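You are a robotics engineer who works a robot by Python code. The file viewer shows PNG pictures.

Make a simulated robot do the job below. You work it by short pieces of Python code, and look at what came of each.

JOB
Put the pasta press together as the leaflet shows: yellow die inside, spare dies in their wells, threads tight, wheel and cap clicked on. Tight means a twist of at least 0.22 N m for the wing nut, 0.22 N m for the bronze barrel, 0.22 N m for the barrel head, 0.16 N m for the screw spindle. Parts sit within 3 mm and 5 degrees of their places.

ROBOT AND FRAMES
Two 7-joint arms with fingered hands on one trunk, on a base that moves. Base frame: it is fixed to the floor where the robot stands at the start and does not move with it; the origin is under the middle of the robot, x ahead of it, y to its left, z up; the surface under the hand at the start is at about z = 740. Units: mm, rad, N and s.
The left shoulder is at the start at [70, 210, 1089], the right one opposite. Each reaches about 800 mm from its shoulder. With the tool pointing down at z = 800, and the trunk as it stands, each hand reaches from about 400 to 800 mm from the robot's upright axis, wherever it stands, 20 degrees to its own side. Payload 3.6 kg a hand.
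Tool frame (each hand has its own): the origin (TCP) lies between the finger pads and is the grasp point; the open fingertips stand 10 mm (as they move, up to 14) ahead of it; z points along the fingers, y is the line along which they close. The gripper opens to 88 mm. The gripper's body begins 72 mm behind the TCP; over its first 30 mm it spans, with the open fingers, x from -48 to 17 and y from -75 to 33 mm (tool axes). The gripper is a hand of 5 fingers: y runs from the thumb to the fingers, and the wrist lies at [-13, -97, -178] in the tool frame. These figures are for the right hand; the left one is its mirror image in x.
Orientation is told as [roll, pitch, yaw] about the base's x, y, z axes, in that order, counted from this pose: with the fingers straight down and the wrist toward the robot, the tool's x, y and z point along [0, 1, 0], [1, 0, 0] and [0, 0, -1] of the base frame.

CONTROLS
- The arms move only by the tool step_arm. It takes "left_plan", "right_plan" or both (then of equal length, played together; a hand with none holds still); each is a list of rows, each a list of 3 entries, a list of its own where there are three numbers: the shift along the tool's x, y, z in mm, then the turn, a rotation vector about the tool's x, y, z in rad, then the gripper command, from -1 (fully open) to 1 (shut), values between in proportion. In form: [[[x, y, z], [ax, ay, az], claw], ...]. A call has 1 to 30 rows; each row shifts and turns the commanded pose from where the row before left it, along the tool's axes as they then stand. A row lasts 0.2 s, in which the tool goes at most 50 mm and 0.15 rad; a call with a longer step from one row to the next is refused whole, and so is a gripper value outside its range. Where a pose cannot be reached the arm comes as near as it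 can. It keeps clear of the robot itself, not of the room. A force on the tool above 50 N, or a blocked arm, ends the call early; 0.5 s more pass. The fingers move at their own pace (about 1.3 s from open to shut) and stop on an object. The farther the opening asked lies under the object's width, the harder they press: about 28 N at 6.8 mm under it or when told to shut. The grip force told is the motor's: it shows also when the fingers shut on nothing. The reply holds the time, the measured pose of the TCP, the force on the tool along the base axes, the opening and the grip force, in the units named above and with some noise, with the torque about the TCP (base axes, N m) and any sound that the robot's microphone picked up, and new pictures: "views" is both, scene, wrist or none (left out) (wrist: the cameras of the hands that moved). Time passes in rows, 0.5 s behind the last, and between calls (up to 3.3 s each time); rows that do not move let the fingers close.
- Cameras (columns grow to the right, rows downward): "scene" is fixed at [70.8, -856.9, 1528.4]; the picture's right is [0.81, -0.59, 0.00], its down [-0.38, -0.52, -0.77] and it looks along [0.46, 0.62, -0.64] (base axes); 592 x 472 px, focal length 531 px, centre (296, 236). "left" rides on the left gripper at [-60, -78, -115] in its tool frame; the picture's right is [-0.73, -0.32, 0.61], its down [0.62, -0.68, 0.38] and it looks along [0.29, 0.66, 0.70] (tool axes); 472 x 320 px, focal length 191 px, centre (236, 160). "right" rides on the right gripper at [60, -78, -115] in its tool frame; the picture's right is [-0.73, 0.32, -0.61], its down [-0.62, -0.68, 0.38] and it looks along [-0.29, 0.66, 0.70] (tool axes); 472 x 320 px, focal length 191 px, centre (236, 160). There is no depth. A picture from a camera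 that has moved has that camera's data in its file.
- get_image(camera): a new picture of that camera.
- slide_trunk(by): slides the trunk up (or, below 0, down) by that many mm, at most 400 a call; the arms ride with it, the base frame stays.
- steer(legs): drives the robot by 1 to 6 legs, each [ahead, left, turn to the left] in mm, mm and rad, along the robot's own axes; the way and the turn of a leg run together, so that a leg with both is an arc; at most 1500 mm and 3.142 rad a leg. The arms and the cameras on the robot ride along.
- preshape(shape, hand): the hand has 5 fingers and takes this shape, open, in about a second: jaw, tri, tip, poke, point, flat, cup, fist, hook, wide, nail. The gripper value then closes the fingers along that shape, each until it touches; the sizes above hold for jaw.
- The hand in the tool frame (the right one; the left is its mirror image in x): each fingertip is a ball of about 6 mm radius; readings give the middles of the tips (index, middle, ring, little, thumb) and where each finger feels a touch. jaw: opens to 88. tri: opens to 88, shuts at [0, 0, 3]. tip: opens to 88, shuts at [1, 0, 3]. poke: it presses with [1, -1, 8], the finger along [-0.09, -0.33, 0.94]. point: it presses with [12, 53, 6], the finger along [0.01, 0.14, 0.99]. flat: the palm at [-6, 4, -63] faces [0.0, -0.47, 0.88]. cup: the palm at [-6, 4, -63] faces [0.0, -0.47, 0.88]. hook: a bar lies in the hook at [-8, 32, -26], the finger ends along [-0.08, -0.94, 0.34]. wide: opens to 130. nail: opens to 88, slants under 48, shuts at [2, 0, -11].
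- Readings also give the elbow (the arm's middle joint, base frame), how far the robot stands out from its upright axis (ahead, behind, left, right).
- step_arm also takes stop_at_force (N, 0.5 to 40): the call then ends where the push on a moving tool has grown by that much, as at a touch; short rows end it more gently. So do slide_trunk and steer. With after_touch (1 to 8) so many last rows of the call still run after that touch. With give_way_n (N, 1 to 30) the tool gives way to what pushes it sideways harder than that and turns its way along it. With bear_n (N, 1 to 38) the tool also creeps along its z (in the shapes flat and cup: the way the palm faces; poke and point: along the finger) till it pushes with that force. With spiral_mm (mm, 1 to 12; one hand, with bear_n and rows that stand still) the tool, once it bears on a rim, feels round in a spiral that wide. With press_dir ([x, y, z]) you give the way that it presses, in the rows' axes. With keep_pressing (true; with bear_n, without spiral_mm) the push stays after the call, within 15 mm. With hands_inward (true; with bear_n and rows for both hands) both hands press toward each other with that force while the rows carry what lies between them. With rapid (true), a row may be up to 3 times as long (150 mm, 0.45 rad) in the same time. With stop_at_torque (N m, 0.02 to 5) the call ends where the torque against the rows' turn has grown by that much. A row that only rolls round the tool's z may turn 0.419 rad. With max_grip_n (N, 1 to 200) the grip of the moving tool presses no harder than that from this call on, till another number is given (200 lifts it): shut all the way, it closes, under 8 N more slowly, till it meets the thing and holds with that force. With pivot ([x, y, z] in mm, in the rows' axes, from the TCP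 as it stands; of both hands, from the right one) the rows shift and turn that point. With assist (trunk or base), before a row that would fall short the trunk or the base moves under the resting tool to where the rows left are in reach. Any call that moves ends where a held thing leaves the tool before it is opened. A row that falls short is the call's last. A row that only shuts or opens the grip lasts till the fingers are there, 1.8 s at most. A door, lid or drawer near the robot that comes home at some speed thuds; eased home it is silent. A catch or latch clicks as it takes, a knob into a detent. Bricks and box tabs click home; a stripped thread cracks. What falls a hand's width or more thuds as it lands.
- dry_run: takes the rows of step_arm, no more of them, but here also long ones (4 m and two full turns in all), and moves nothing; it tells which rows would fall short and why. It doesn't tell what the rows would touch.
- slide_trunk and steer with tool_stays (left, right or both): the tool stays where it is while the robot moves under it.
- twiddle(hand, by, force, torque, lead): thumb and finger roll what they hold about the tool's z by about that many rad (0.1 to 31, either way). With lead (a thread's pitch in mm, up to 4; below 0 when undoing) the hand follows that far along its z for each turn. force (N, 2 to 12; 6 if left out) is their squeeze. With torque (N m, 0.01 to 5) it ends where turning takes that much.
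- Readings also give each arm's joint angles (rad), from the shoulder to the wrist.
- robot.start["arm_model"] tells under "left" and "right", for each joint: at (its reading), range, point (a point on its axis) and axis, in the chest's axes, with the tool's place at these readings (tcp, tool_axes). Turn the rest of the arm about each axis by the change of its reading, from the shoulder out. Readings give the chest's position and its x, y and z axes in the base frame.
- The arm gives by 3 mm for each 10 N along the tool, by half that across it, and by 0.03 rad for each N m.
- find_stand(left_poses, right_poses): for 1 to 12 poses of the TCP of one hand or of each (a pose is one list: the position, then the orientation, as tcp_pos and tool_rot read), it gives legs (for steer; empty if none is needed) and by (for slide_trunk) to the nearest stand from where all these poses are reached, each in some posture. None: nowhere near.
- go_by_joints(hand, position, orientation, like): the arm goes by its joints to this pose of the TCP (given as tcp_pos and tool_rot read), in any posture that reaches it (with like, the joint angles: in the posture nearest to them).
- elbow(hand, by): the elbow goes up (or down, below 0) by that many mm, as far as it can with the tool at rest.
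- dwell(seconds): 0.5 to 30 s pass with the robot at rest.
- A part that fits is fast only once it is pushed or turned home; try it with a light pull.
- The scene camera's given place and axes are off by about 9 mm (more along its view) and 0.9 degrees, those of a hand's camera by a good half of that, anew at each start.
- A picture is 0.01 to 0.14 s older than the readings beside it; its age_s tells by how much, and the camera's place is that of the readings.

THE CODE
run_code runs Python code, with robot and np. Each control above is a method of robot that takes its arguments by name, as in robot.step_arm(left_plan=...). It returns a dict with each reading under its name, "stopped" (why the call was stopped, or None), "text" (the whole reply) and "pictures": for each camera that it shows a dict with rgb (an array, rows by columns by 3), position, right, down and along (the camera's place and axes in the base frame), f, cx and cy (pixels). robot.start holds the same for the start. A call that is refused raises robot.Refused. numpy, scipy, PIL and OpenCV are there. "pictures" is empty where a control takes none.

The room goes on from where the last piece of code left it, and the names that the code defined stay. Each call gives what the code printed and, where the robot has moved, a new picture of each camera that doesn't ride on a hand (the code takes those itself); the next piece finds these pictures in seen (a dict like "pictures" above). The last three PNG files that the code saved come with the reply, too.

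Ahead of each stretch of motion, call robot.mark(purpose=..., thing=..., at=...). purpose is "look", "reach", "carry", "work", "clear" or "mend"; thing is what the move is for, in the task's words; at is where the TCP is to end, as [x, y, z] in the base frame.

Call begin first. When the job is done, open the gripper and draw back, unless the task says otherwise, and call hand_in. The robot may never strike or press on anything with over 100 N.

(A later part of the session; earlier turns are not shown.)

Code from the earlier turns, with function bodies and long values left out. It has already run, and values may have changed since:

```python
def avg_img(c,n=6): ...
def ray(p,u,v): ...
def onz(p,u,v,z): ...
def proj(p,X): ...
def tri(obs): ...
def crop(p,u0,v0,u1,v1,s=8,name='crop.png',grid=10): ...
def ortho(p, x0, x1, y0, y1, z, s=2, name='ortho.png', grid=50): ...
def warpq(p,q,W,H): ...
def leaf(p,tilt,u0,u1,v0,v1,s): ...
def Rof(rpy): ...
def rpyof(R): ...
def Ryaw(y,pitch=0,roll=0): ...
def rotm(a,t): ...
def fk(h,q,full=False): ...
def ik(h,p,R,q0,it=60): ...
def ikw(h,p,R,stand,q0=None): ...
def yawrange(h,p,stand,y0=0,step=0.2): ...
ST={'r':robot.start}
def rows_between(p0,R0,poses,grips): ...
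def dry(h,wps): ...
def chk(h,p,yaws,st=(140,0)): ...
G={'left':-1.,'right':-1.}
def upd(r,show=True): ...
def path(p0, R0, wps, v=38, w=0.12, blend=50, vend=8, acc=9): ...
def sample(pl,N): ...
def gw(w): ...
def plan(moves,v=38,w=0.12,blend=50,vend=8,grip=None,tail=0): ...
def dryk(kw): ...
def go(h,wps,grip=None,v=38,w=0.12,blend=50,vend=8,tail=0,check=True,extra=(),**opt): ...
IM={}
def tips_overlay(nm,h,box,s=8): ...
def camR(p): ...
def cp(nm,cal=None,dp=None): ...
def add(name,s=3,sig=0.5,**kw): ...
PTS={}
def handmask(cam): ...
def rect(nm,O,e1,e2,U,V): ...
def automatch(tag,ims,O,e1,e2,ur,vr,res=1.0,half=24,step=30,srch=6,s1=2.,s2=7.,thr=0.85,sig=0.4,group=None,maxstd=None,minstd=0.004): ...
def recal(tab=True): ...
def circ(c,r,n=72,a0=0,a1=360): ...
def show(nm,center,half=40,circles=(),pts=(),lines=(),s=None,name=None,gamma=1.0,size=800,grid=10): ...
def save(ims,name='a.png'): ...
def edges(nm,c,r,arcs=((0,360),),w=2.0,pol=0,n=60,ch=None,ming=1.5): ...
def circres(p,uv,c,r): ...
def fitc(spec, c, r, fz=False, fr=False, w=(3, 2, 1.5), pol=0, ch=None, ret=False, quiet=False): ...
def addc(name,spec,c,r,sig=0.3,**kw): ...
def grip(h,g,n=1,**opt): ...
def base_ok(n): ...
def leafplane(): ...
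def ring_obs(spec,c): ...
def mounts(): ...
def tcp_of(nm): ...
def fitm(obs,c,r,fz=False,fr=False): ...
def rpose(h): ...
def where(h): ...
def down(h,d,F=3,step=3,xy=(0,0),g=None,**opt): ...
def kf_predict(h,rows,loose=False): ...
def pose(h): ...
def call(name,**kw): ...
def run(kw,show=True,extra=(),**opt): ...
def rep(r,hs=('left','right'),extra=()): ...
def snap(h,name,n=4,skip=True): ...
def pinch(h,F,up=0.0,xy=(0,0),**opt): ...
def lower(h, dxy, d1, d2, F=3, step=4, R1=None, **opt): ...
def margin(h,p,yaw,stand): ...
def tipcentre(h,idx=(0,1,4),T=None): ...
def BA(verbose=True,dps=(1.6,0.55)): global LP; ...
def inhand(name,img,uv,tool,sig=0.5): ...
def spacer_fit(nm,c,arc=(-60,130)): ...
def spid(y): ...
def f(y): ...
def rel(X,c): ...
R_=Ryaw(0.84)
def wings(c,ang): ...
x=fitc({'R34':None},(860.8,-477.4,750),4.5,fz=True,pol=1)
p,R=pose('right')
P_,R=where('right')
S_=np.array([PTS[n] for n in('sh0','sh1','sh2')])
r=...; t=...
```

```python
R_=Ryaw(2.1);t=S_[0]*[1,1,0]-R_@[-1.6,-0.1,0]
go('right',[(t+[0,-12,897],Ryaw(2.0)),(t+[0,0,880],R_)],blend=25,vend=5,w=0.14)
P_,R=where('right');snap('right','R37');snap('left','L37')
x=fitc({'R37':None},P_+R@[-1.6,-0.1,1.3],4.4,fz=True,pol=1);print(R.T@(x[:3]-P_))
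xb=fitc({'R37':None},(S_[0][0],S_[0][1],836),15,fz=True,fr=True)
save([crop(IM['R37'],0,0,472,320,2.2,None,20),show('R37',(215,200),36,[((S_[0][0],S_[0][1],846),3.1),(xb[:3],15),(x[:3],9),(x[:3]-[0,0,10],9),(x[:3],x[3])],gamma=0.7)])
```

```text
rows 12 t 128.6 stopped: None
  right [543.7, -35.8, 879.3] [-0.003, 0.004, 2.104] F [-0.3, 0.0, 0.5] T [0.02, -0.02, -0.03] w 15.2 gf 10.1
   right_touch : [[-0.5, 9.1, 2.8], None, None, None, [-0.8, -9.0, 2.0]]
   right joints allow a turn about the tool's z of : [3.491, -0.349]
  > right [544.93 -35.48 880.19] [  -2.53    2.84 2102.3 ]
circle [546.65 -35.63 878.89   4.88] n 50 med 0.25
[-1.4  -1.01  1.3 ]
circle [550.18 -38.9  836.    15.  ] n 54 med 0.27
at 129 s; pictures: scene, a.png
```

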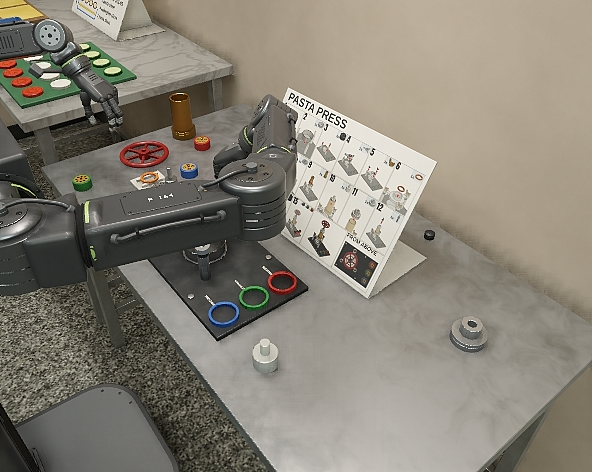

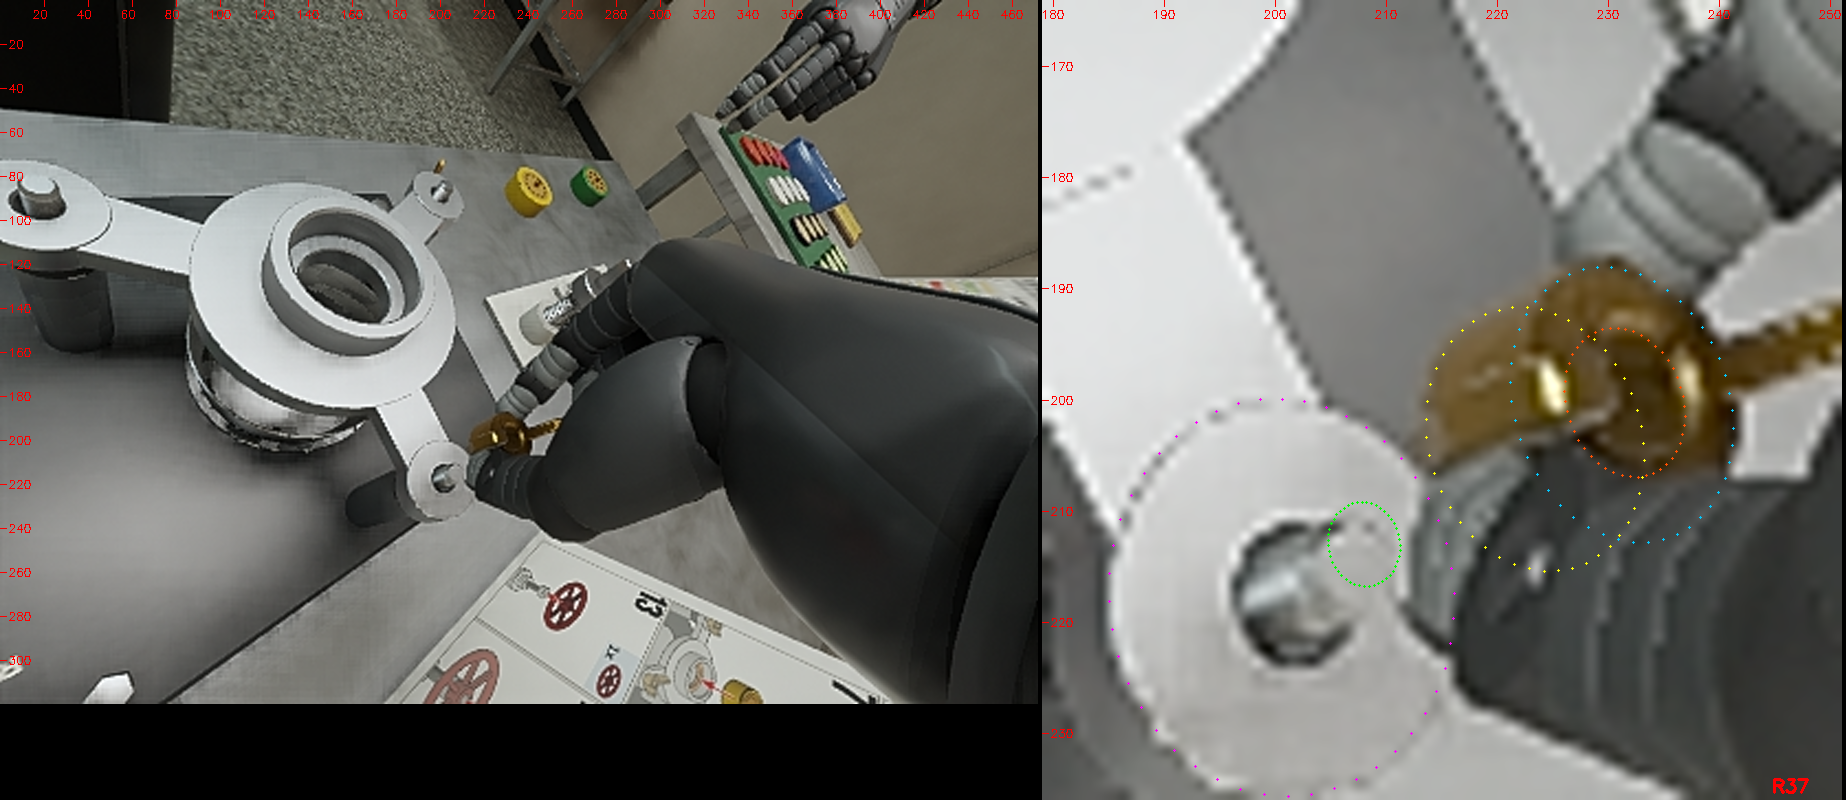

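```python
r=lower('right',(3.3,-3.2),18,16,2.5,2)
P_,R=where('right');snap('right','R38');snap('left','L38');snap('scene','S38')
save([show('R38',(225,200),36,[((S_[0][0],S_[0][1],846),3.1),((S_[0][0],S_[0][1],836),15)],gamma=0.7),show('L38',(S_[0][0],S_[0][1],850),16,[((S_[0][0],S_[0][1],836),15)],gamma=0.7)])
```

```text
rows 2 t 129.6 stopped: None
  right [547.1, -36.7, 861.8] [-0.003, 0.004, 2.104] F [0.2, -0.7, -0.1] T [0.01, 0.0, 0.0] w 15.2 gf 9.9
   right_touch : [[0.1, 8.9, 2.2], None, None, None, [-0.1, -8.7, 1.5]]
   right joints allow a turn about the tool's z of : [1.047, -0.349]
rows 8 t 131.5 stopped: stopped in row 7 (right hand): the force on the tool changed by as much as was asked; the commanded pose now lies on the row's line, as far along as the tool got
  right [546.8, -36.9, 854.9] [-0.003, 0.004, 2.104] F [-0.3, -0.8, 0.3] T [-0.01, 0.02, -0.01] w 15.1 gf 10.4
   right_touch : [[0.1, 7.5, 2.9], None, None, None, [0.0, -9.2, 2.4]]
   right joints allow a turn about the tool's z of : [1.047, -0.349]
  > right [547.51 -37.59 854.4 ] [  -2.64    3.87 2103.26]
at 132 s; pictures: scene, a.png
```

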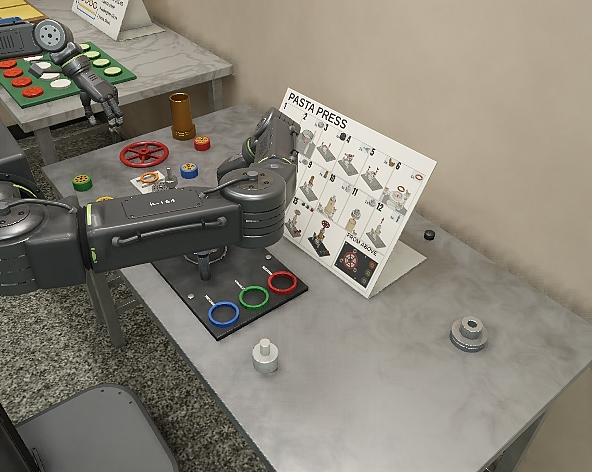

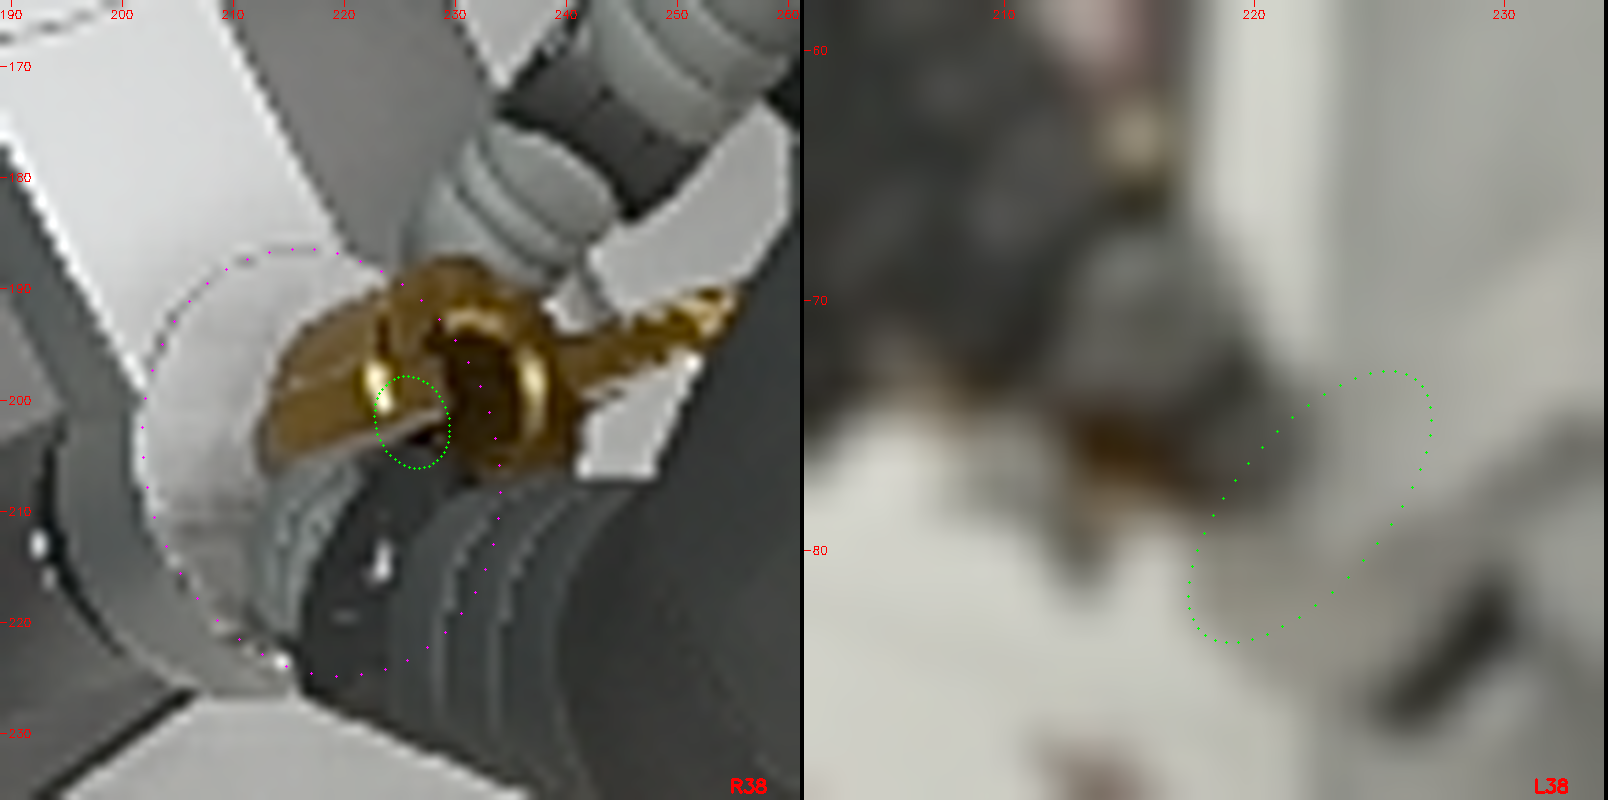

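```python
robot.mark(purpose='work',thing='wing nut',at=[549,-37,848])
def turn(h,ang,piv=(0,0,0),step=0.25,dz=0,**opt):
    n=int(np.ceil(abs(ang)/step-1e-6));rows=[[[0,0,dz/n],[0,0,ang/n],G[h]]]*n
    r=upd(robot.step_arm(**{h+'_plan':rows},pivot=[float(a) for a in piv],**opt));kf_predict(h,[],True);print('turn',end=' ');rep(r,[h]);return r
r=turn('right',1.6,(-1.5,-0.4,0),0.23,bear_n=3,stop_at_torque=0.2)
P_,R=where('right');snap('right','R39')
save([show('R39',(225,200),36,[((S_[0][0],S_[0][1],846),3.1),((S_[0][0],S_[0][1],836),15)],gamma=0.7)])
```

```text
turn t 133.6 stopped: None
  right [548.7, -34.8, 853.8] [0.003, -0.006, 0.503] F [-1.3, 0.9, 4.0] T [-0.01, 0.04, 0.02] w 13.0 gf 10.5
   right_touch : [[1.0, 8.6, 2.9], None, None, None, [0.2, -10.0, 1.8]]
   right joints allow a turn about the tool's z of : [1.92, -1.92]
  > right [549.16 -35.48 853.79] [  2.88  -5.15 503.01]
at 134 s; pictures: scene, a.png
```

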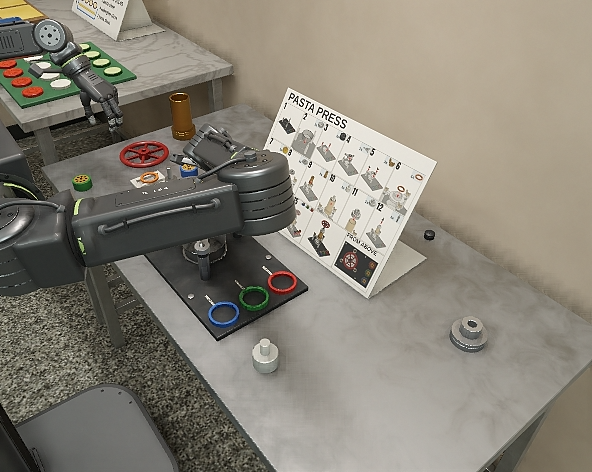

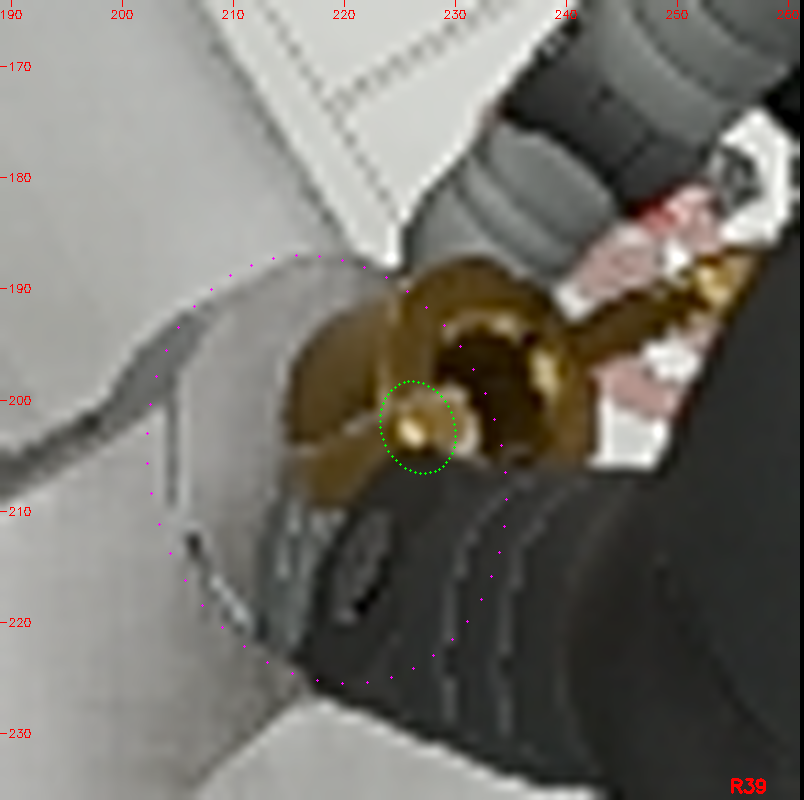

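```python
r=turn('right',1.6,(-1.5,-0.4,0),0.27,bear_n=2.5,stop_at_torque=0.2)
P_,R=where('right');snap('right','R40');snap('left','L40')
save([show('R40',(225,200),36,[((S_[0][0],S_[0][1],846),3.1),((S_[0][0],S_[0][1],836),15)],gamma=0.7),show('L40',(S_[0][0],S_[0][1],850),16,[((S_[0][0],S_[0][1],836),15)],gamma=0.7)])
print(r['text'])
```

```text
turn t 135.4 stopped: None
  right [550.6, -36.5, 853.2] [0.001, 0.001, -1.1] F [0.7, 2.5, 0.6] T [0.0, 0.02, 0.04] w 12.7 gf 9.5
   right_touch : [[-0.1, 8.3, 3.5], None, None, None, [1.0, -9.8, 2.4]]
   right joints allow a turn about the tool's z of : [0.349, -1.92]
  > right [550.85 -37.67 853.36] [    0.14     0.65 -1099.06]
t: 135.4
left_tcp_pos: [405.7, 289.9, 935.4]
left_tool_rot: [0.002, -0.003, -1.103]
left_wrist_force: [0.1, -0.2, 0.5]
left_ft_torque: [-0.01, -0.06, 0.02]
left_gripper_width: 48.1
left_grasp_force: 0.0
left_shape: tri
left_fingertips: [[-7.1, 31.2, 3.1], [6.5, 30.4, 3.2], [20.9, -6.1, -46.4], [30.2, -6.9, -52.9], [1.3, -32.3, 1.8]]
left_joint angles: [1.679, 1.717, -1.578, 2.155, 2.028, -1.155, -0.735]
left_elbow: [95.2, 474.8, 1085.8]
right_tcp_pos: [550.6, -36.5, 853.2]
right_tool_rot: [0.001, 0.001, -1.1]
right_wrist_force: [0.7, 2.5, 0.6]
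right_ft_torque: [0.0, 0.02, 0.04]
right_gripper_width: 12.7
right_grasp_force: 9.5
right_shape: tip
right_fingertips: [[1.5, 11.3, 3.4], [-7.1, -1.5, -50.3], [-20.6, -3.9, -55.1], [-31.2, -5.0, -59.3], [0.7, -12.3, 2.3]]
right_touch: [[-0.1, 8.3, 3.5], -, -, -, [1.0, -9.8, 2.4]]
right_joint angles: [1.99, -0.152, -2.285, 1.464, 1.745, -1.428, 2.527]
right_elbow: [392.7, -179.5, 1191.4]
right joints allow a turn about the tool's z of: [0.349, -1.92]
trunk travel left (down, up): [-624.0, 316.0]
robot x, y, heading: [40.5, -39.1, -0.001]
stands out: [541.0, 267.0, 582.0, 269.0]
chest position: [43.2, -37.4, 1087.1]
chest axes: [[1.0, 0.0004, -0.0023], [-0.0004, 1.0, -0.0022], [0.0023, 0.0022, 1.0]]
at 135 s; pictures: scene, a.png
```

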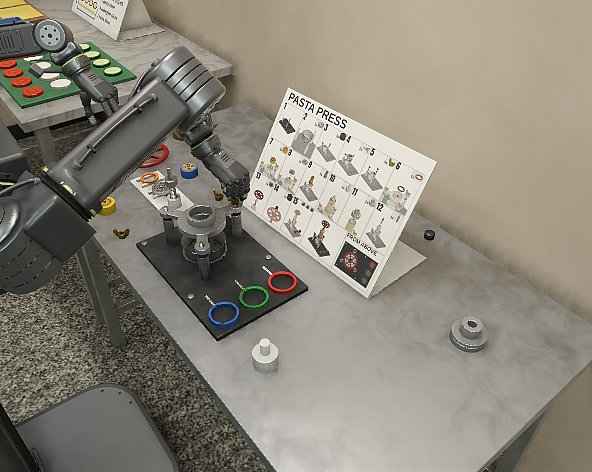

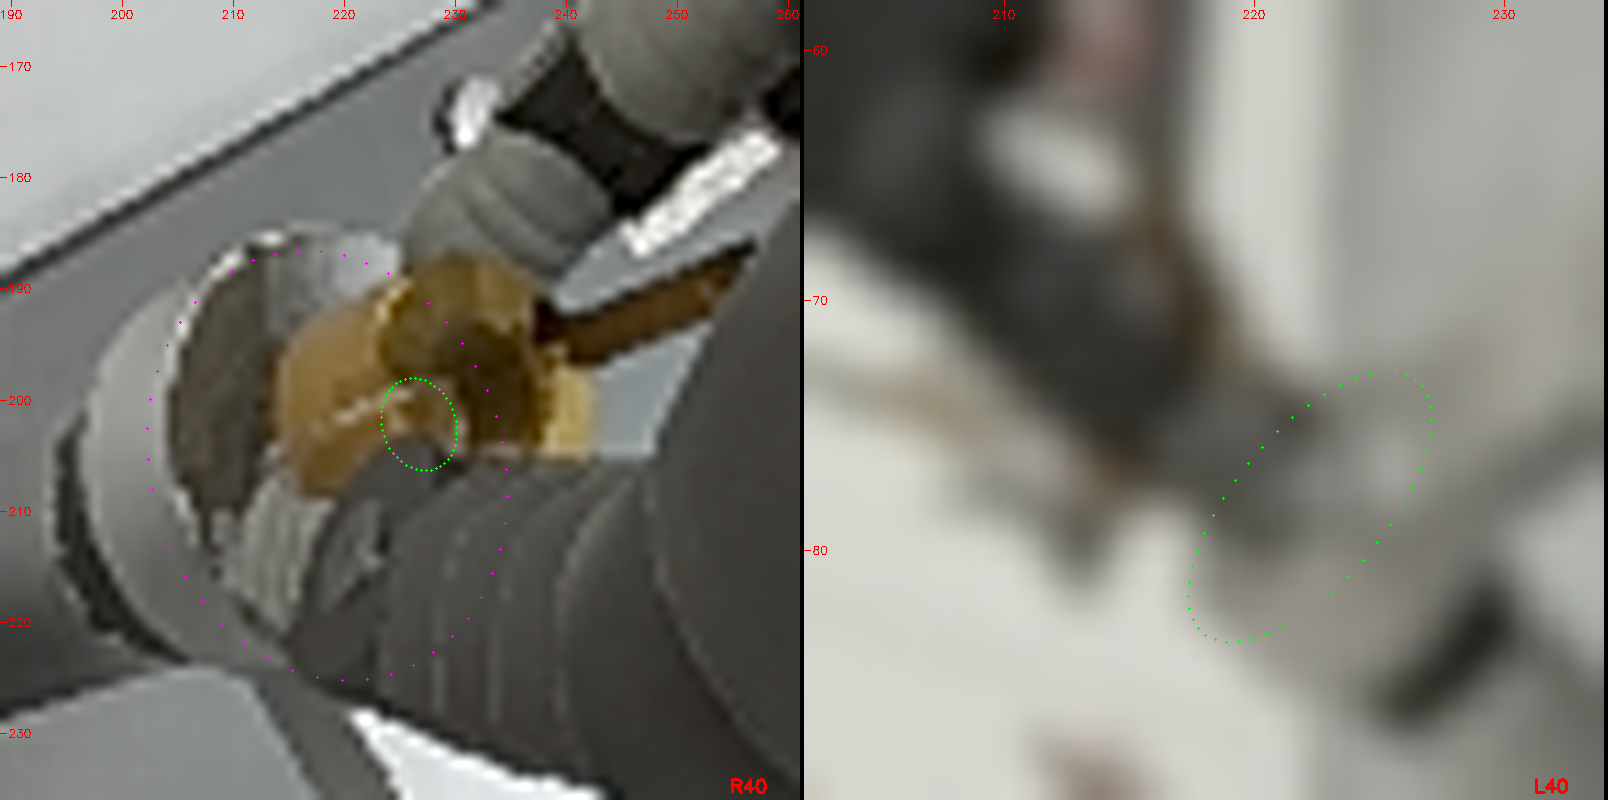

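```python
r=run({'right_plan':[[[0,0,-1.3],[0,0,0],1]]+[[[0,0,0],[0,0,0],1]]*2})
where('right');snap('right','R41')
save([show(k,(225,200),36,gamma=0.7) for k in('R40','R41')])
```

```text
rows 3 t 136.8 stopped: None
  right [550.9, -36.5, 853.5] [-0.002, 0.0, -1.1] F [0.2, 2.1, -0.7] T [0.0, 0.02, 0.03] w 12.6 gf 10.3
   right_mean force : [0.11, 1.06, -0.46]
   right_touch : [[-0.8, 8.0, 3.5], None, None, None, [0.8, -9.3, 2.4]]
   right joints allow a turn about the tool's z of : [0.349, -1.92]
  > right [551.01 -37.67 854.14] [   -0.97     0.17 -1098.58]
at 137 s; pictures: scene, a.png
```

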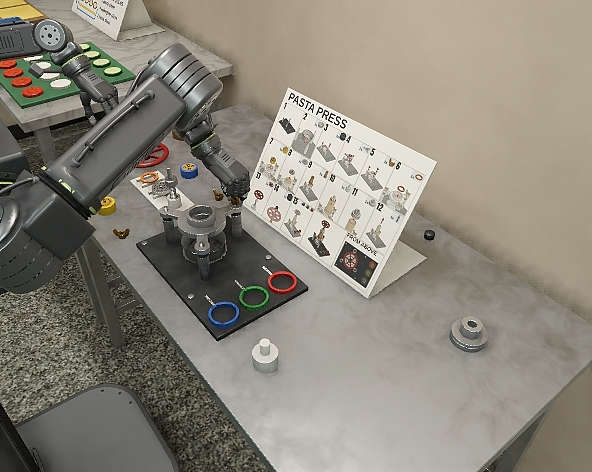

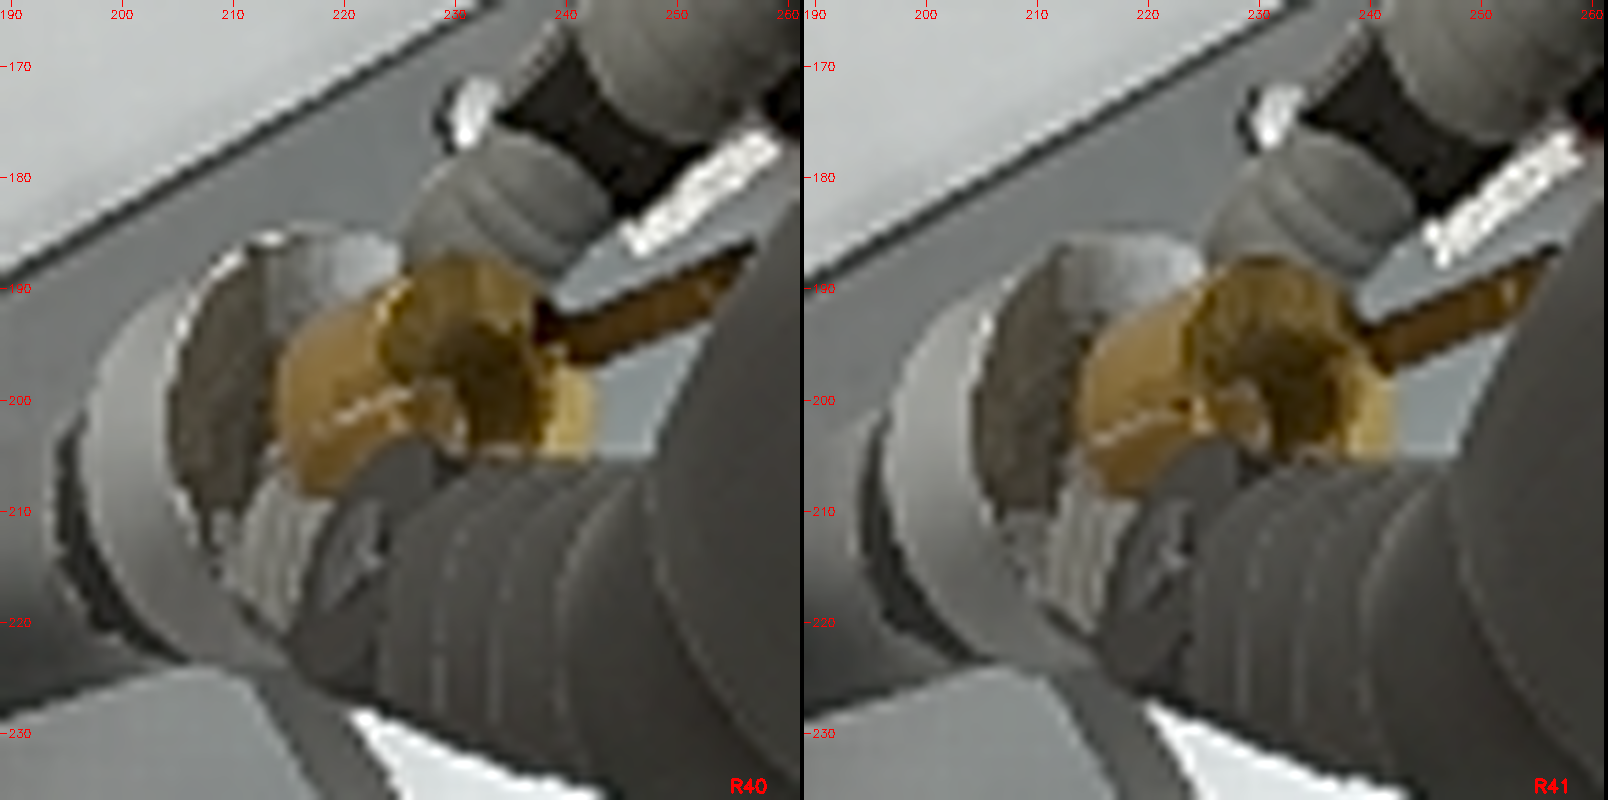

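```python
r=run({'right_plan':[[[0,0,-1.2],[0,0,0],1]]+[[[0,0,0],[0,0,0],1]]*2})
where('right');snap('right','R42')
save([show(k,(225,200),36,gamma=0.7) for k in('R41','R42')])
```

```text
rows 3 t 137.5 stopped: None
  right [550.9, -36.8, 853.6] [-0.002, 0.0, -1.1] F [-0.2, 1.4, -1.2] T [0.0, 0.0, 0.08] w 12.5 gf 10.1
   right_mean force : [-0.39, 2.37, -0.94]
   right_touch : [[-0.6, 8.4, 2.6], None, None, None, [0.9, -10.0, 2.3]]
   right joints allow a turn about the tool's z of : [0.349, -1.92]
  > right [551.06 -37.79 854.75] [   -1.34     0.01 -1098.46]
at 138 s; pictures: scene, a.png
```

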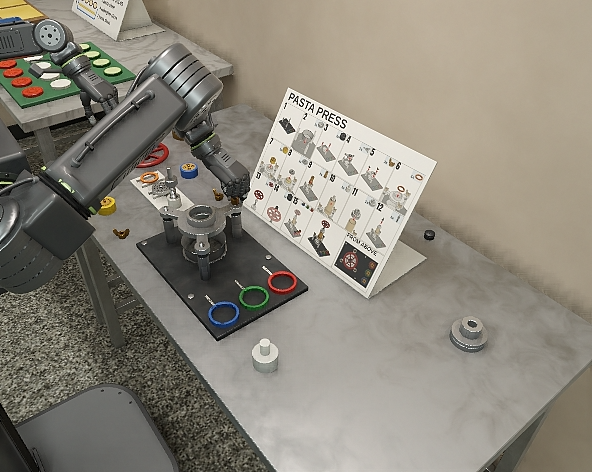

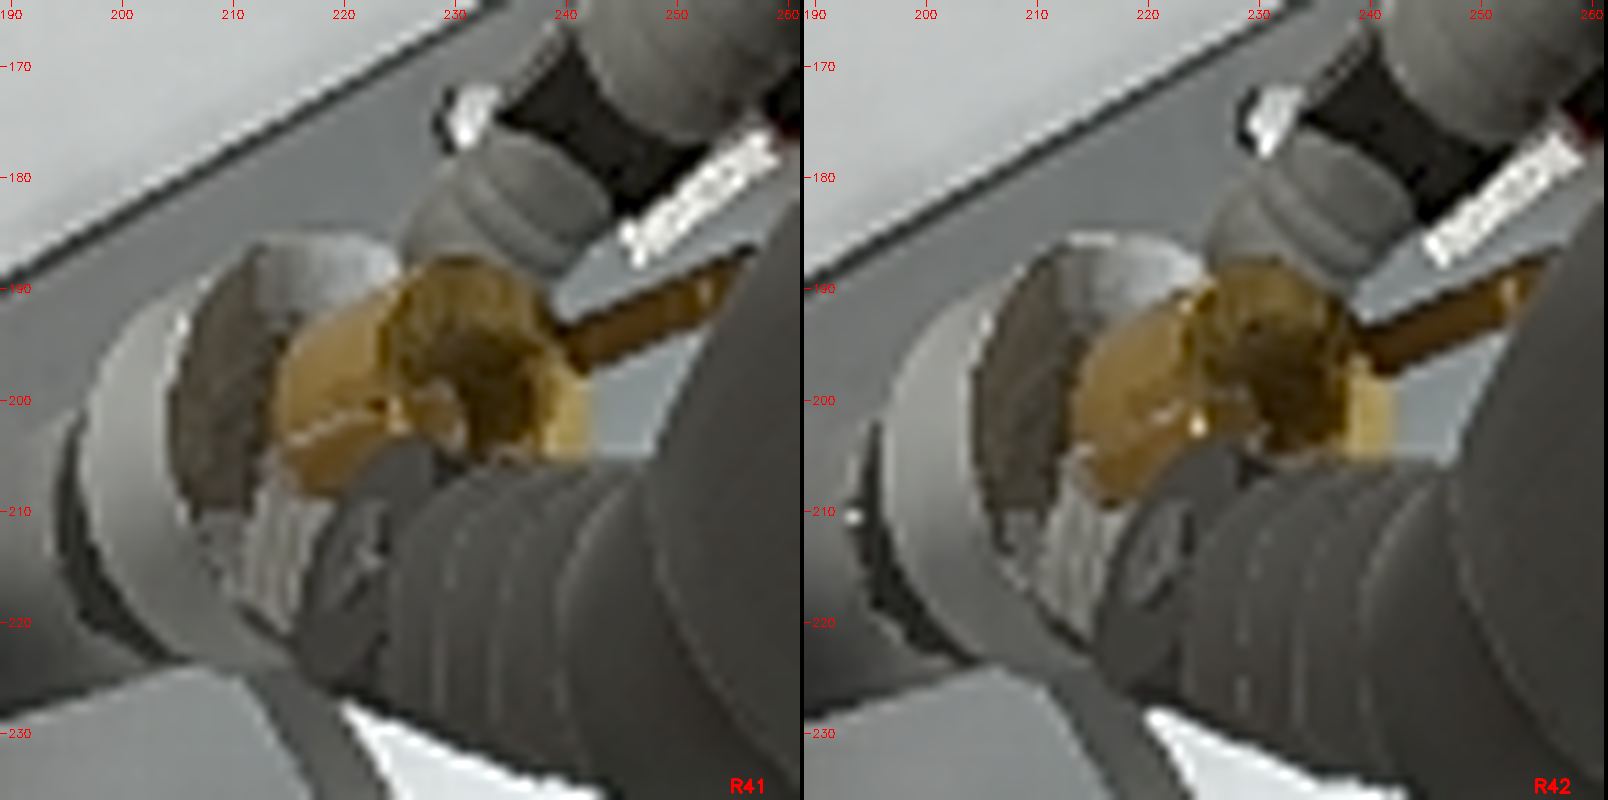

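```python
AX0=np.array([549.4,-37.6,0])
grip('right',gw(60),show=False)
p,R=pose('right');R_=Ryaw(0.8)
rows=rows_between(p,R,[(AX0+[0,0,861],Ryaw(-1.0))],[G['right']])+[[[0,0,0],[0,0,-a],G['right']] for a in(0.25,0.35,0.35,0.35,0.3,0.2)]
r=run({'right_plan':rows},extra=('fingertips',))
P_,R=where('right');snap('right','R43')
x=fitc({'R43':None},(549.4,-37.6,852),4.5,fz=True,pol=1)
save([show('R43',(225,200),50,[(x[:3],x[3]),(x[:3],9),(x[:3]-[0,0,10],9),((549.4,-37.6,836),15)],lines=wings(x,np.radians(86)),gamma=.7)])
```

```text
rows 7 t 141.4 stopped: None
  right [548.9, -39.1, 860.1] [-0.002, 0.001, 0.799] F [-0.9, -0.1, 0.3] T [0.0, -0.01, 0.02] w 59.4 gf 0.0
   right_fingertips : [[-0.6, 36.2, 2.3], [-6.8, -3.4, -39.9], [-21.4, -6.5, -47.4], [-31.3, -6.7, -53.5], [-0.3, -37.0, 1.8]]
   right joints allow a turn about the tool's z of : [2.269, -0.175]
  > right [549.17 -38.12 860.66] [ -1.41   0.81 800.42]
circle [549.06 -37.7  852.     4.53] n 50 med 0.22
at 141 s; pictures: scene, a.png
```

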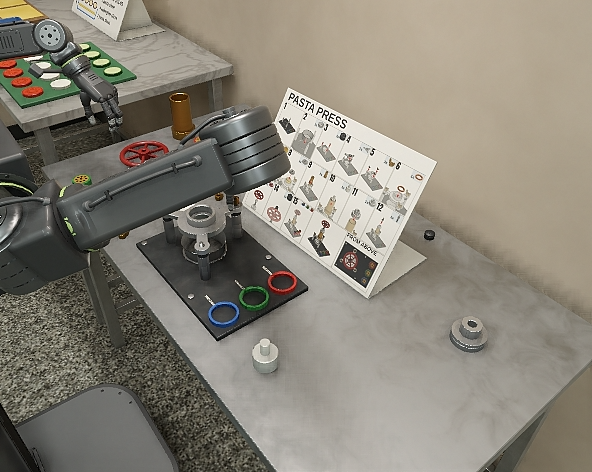

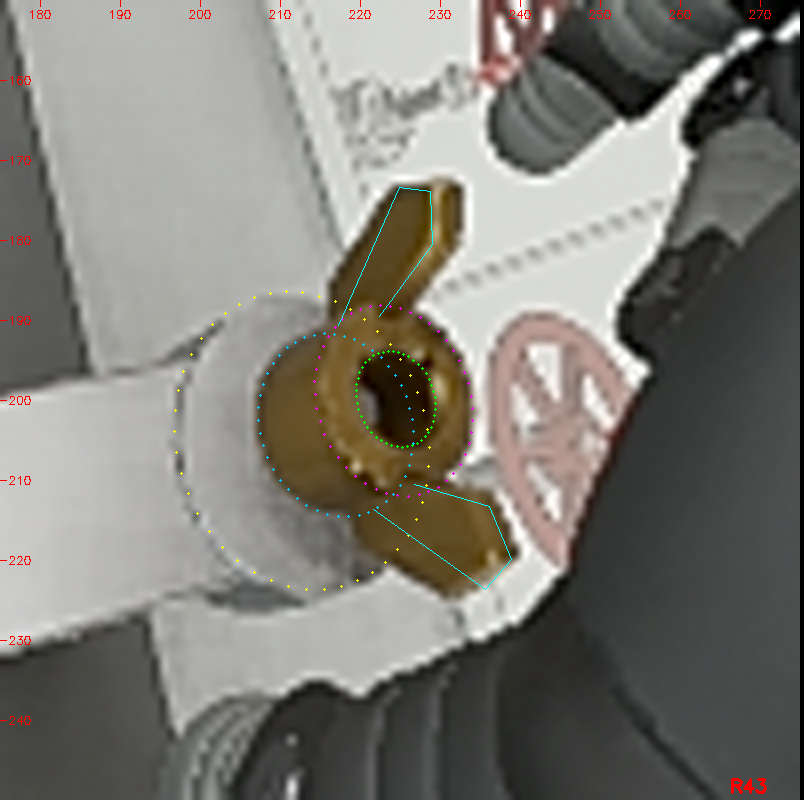

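```python
def spin(h,ax,a0,a1,z0,z1,rad=16.0,per=12,lead_in=True,F=6,tip=None,**opt):
    p,R=pose(h);tip=np.array(ST['r'][h+'_fingertips'][0]) if tip is None else np.array(tip);off=R@tip
    n=max(1,int(np.ceil(abs(a1-a0)/(360/per))));poses=[]
    pt=lambda a,r_,z:(np.array([ax[0]+r_*np.cos(np.radians(a)),ax[1]+r_*np.sin(np.radians(a)),z])-off,R)
    if lead_in:
        f=p+off-ax;af=np.degrees(np.arctan2(f[1],f[0]));af=a0+((af-a0+180)%360-180);rf=np.linalg.norm(f[:2])
        poses+=[pt(af+(a0-af)*0.35,rad+(rf-rad)*0.4,z0),pt(a0,rad,z0)]
    for i in range(1,n+1):poses.append(pt(a0+(a1-a0)*i/n,rad,z0+(z1-z0)*i/n))
    if F:opt['stop_at_force']=F
    r=run({h+'_plan':rows_between(p,R,poses,[G[h]]*len(poses))},extra=('fingertips',),**opt)
    p,R=pose(h);f=p+R@np.array(r[h+'_fingertips'][0])-ax
    Tz=r[h+'_ft_torque'][2]+np.cross((p-ax)*[1,1,0]/1000,r[h+'_wrist_force'])[2]
    print('  finger az %.0f r %.1f z %.1f  torque about axis %.3f'%(np.degrees(np.arctan2(f[1],f[0])),np.linalg.norm(f[:2]),f[2],Tz));return r
AX0=np.array([549.2,-37.6,0]);TIP=(-0.3,36.2,2.5)
r=spin('right',AX0,-10,-430,857.5,855.8,tip=TIP)
P_,R=where('right');snap('right','R44')
x=fitc({'R44':None},(549.2,-37.6,850),4.5,fz=True,pol=1)
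save([show('R44',(549,-37,850),40,[((549.2,-37.6,850),9),((549.2,-37.6,840),9),((549.2,-37.6,836),15)],gamma=.7)])
```

```text
rows 16 t 147.8 stopped: None
  right [529.3, -76.8, 858.8] [-0.001, -0.001, 0.796] F [2.9, 0.9, 0.5] T [0.02, 0.01, -0.05] w 60.5 gf 0.1
   right_fingertips : [[-0.6, 36.0, 2.9], [-6.8, -3.4, -39.9], [-21.4, -6.5, -47.4], [-31.3, -6.7, -53.5], [-0.3, -37.0, 1.8]]
   right_touch : [[2.1, 32.5, 3.5], None, None, None, None]
   right joints allow a turn about the tool's z of : [2.443, -0.175]
  finger az -68 r 16.3 z 855.9  torque about axis 0.050
  > right [529.79 -78.07 858.77] [ -1.71  -0.48 797.3 ]
circle [550.66 -36.44 850.     4.49] n 58 med 0.25
at 148 s; pictures: scene, a.png
```

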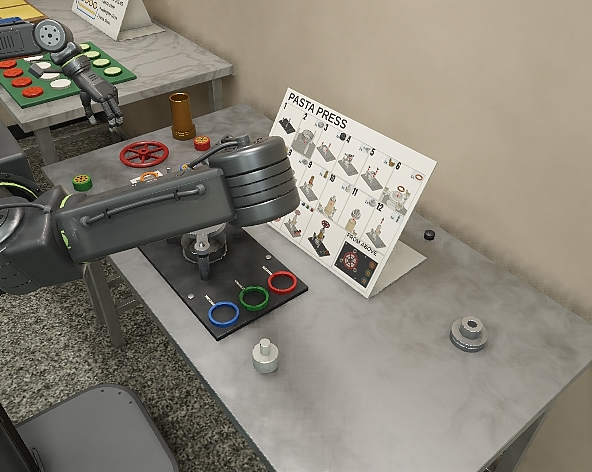

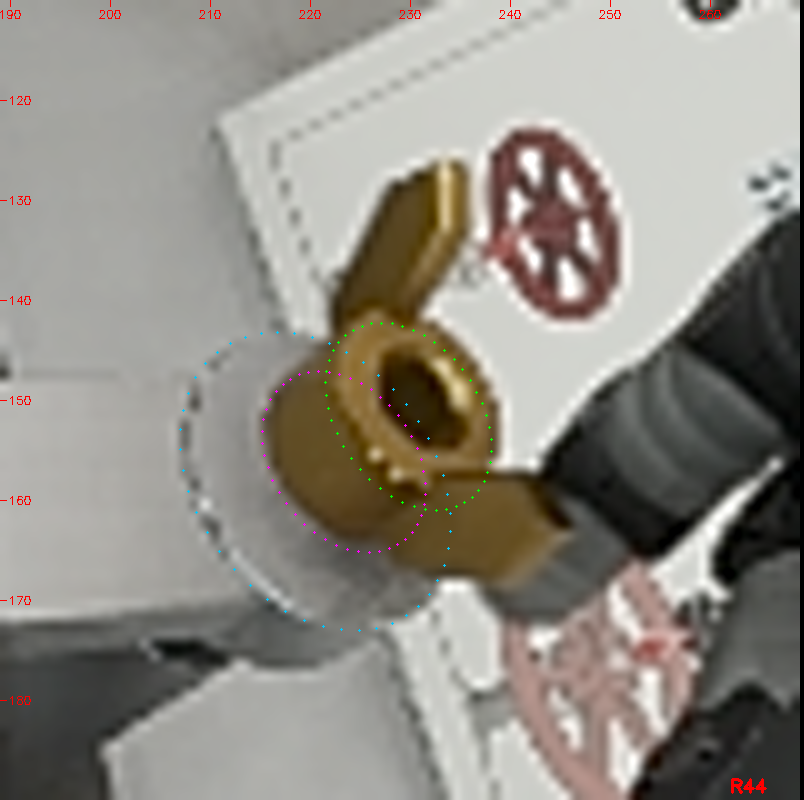

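```python
def nuth(nm,ax,z0,arc=(100,260),quiet=False):
    xb=fitc({nm:[arc]},(ax[0],ax[1],836.3),15,fz=True,fr=True,quiet=True)
    x=fitc({nm:None},(ax[0],ax[1],z0),4.5,fz=True,pol=1,quiet=True)
    p=cp(nm);o,d=ray(p,*proj(p,x[:3]));t=((xb[:2]-o[:2])@d[:2])/(d[:2]@d[:2]);X=o+d*t
    print(nm,'boss',xb[:2],'hole on axis',X,'side',np.cross(d[:2]/np.linalg.norm(d[:2]),xb[:2]-o[:2]).round(2));return X[2],xb,x
res=[nuth(k,AX0,852) for k in('R43','R44')]
save([show(k,(549,-37,850),30,[(xb[:3],15),(x[:3],x[3]),((xb[0],xb[1],z),9),((xb[0],xb[1],z-10),9)],gamma=.7) for k,(z,xb,x) in zip(('R43','R44'),res)])
```

```text
R43 boss [548.58 -38.04] hole on axis [548.54 -37.79 852.68] side -0.25
R44 boss [549.03 -37.66] hole on axis [548.84 -37.27 852.58] side -0.43
at 148 s; pictures: a.png
```

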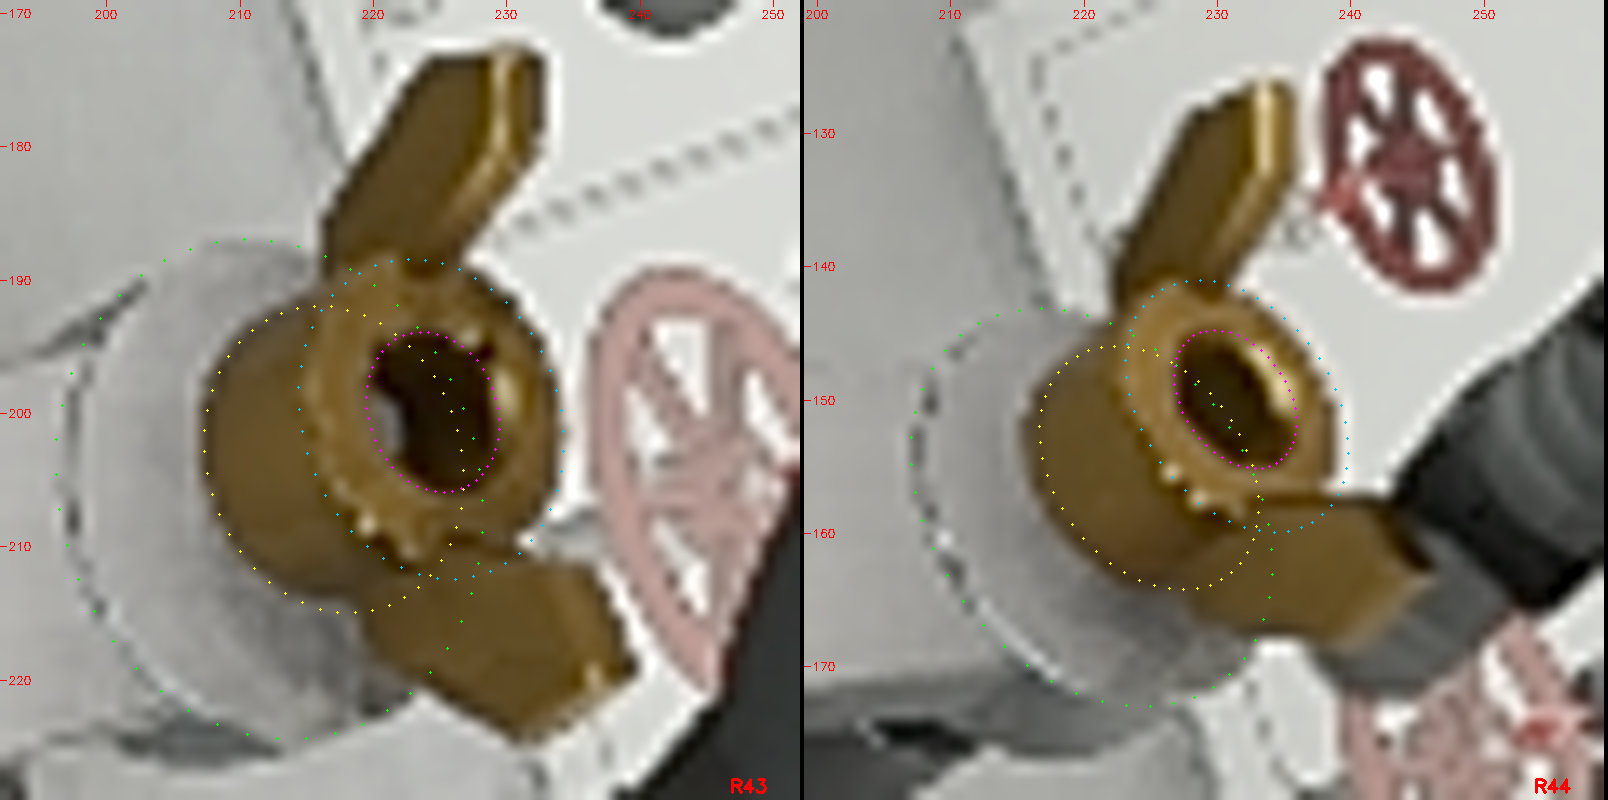

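```python
r=spin('right',AX0,-70,-790,855.8,853.3,rad=16.8,lead_in=False,F=None,tip=TIP)
P_,R=where('right');snap('right','R45')
z,xb,x=nuth('R45',AX0,849)
save([show(k,(549,-37,850),30,[(xb[:3],15),((xb[0],xb[1],z_),9),((xb[0],xb[1],z_-10),9)],gamma=.7) for k,z_ in(('R44',851.3),('R45',z-1.2))])
```

```text
rows 24 t 153.8 stopped: None
  right [528.3, -79.0, 856.7] [-0.002, 0.001, 0.797] F [2.1, 1.2, -1.0] T [-0.01, 0.0, -0.01] w 61.4 gf 0.2
   right_fingertips : [[-1.2, 38.0, 3.0], [-6.8, -3.4, -39.9], [-21.4, -6.5, -47.4], [-31.3, -6.7, -53.5], [-0.3, -37.0, 1.8]]
   right_touch : [[2.2, 35.5, 1.8], None, None, None, None]
   right joints allow a turn about the tool's z of : [2.443, -0.175]
  finger az -64 r 16.7 z 853.6  torque about axis 0.053
  > right [529.   -78.98 856.55] [ -1.66   0.02 797.76]
R45 boss [548.55 -37.48] hole on axis [548.18 -36.76 849.21] side -0.81
at 154 s; pictures: scene, a.png
```

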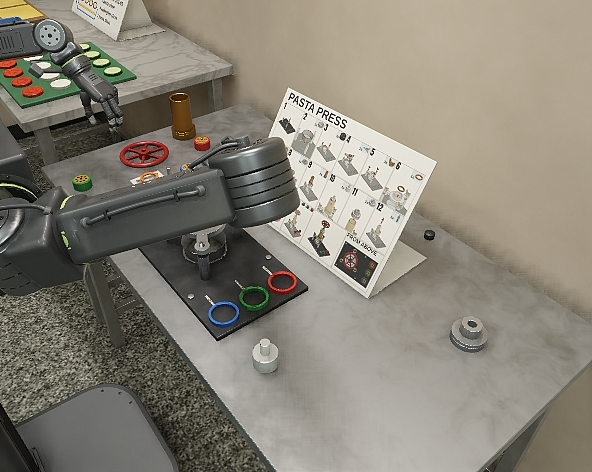

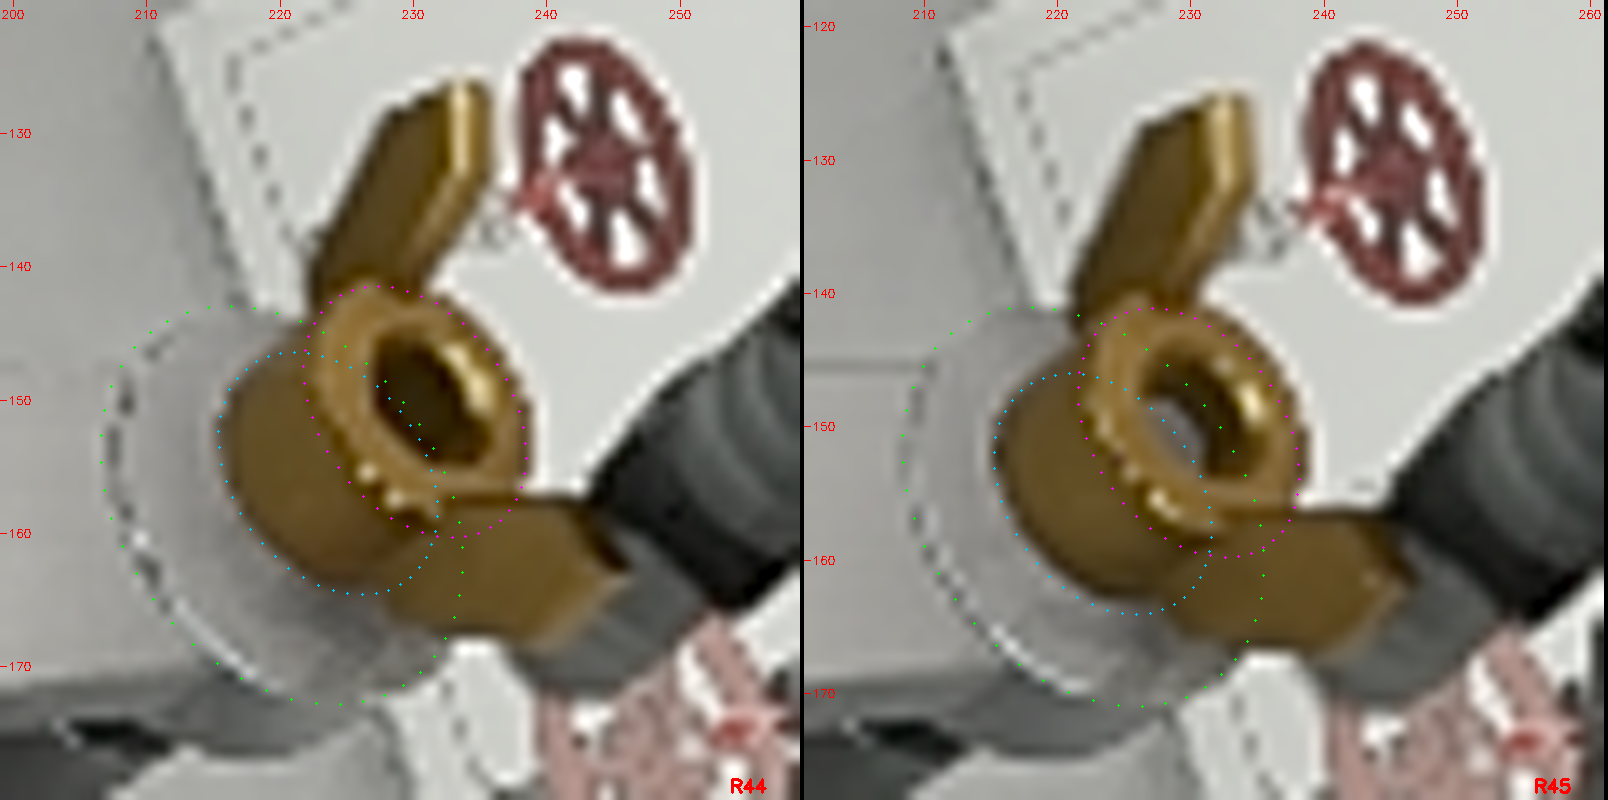

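```python
r=spin('right',AX0,-70,-850,853.3,851.2,rad=16.3,lead_in=False,F=8,tip=TIP)
P_,R=where('right');snap('right','R46')
z,xb,x=nuth('R46',AX0,847)
save([show(k,(549,-37,850),30,[(xb[:3],15),((xb[0],xb[1],z_),9),((xb[0],xb[1],z_-10),9)],gamma=.7) for k,z_ in(('R46',846.3),)])
```

```text
rows 26 t 158.1 stopped: stopped in row 10 (right hand): the force on the tool changed by as much as was asked; the commanded pose now lies on the row's line, as far along as the tool got
  right [532.4, -50.1, 853.9] [0.003, 0.002, 0.816] F [-3.9, 2.6, -0.2] T [-0.02, 0.05, 0.14] w 59.2 gf 0.1
   right_fingertips : [[0.4, 37.4, 2.9], [-6.8, -3.4, -39.9], [-21.4, -6.5, -47.4], [-31.3, -6.7, -53.5], [-0.3, -37.0, 1.8]]
   right_touch : [[-4.1, 36.2, 2.3], None, None, None, None]
   right joints allow a turn about the tool's z of : [2.443, -0.175]
  finger az 58 r 16.5 z 851.3  torque about axis 0.044
  > right [532.5  -51.03 854.24] [  2.77   1.37 814.7 ]
R46 boss [548.44 -37.88] hole on axis [548.53 -38.21 847.61] side 0.34
at 158 s; pictures: scene, a.png
```

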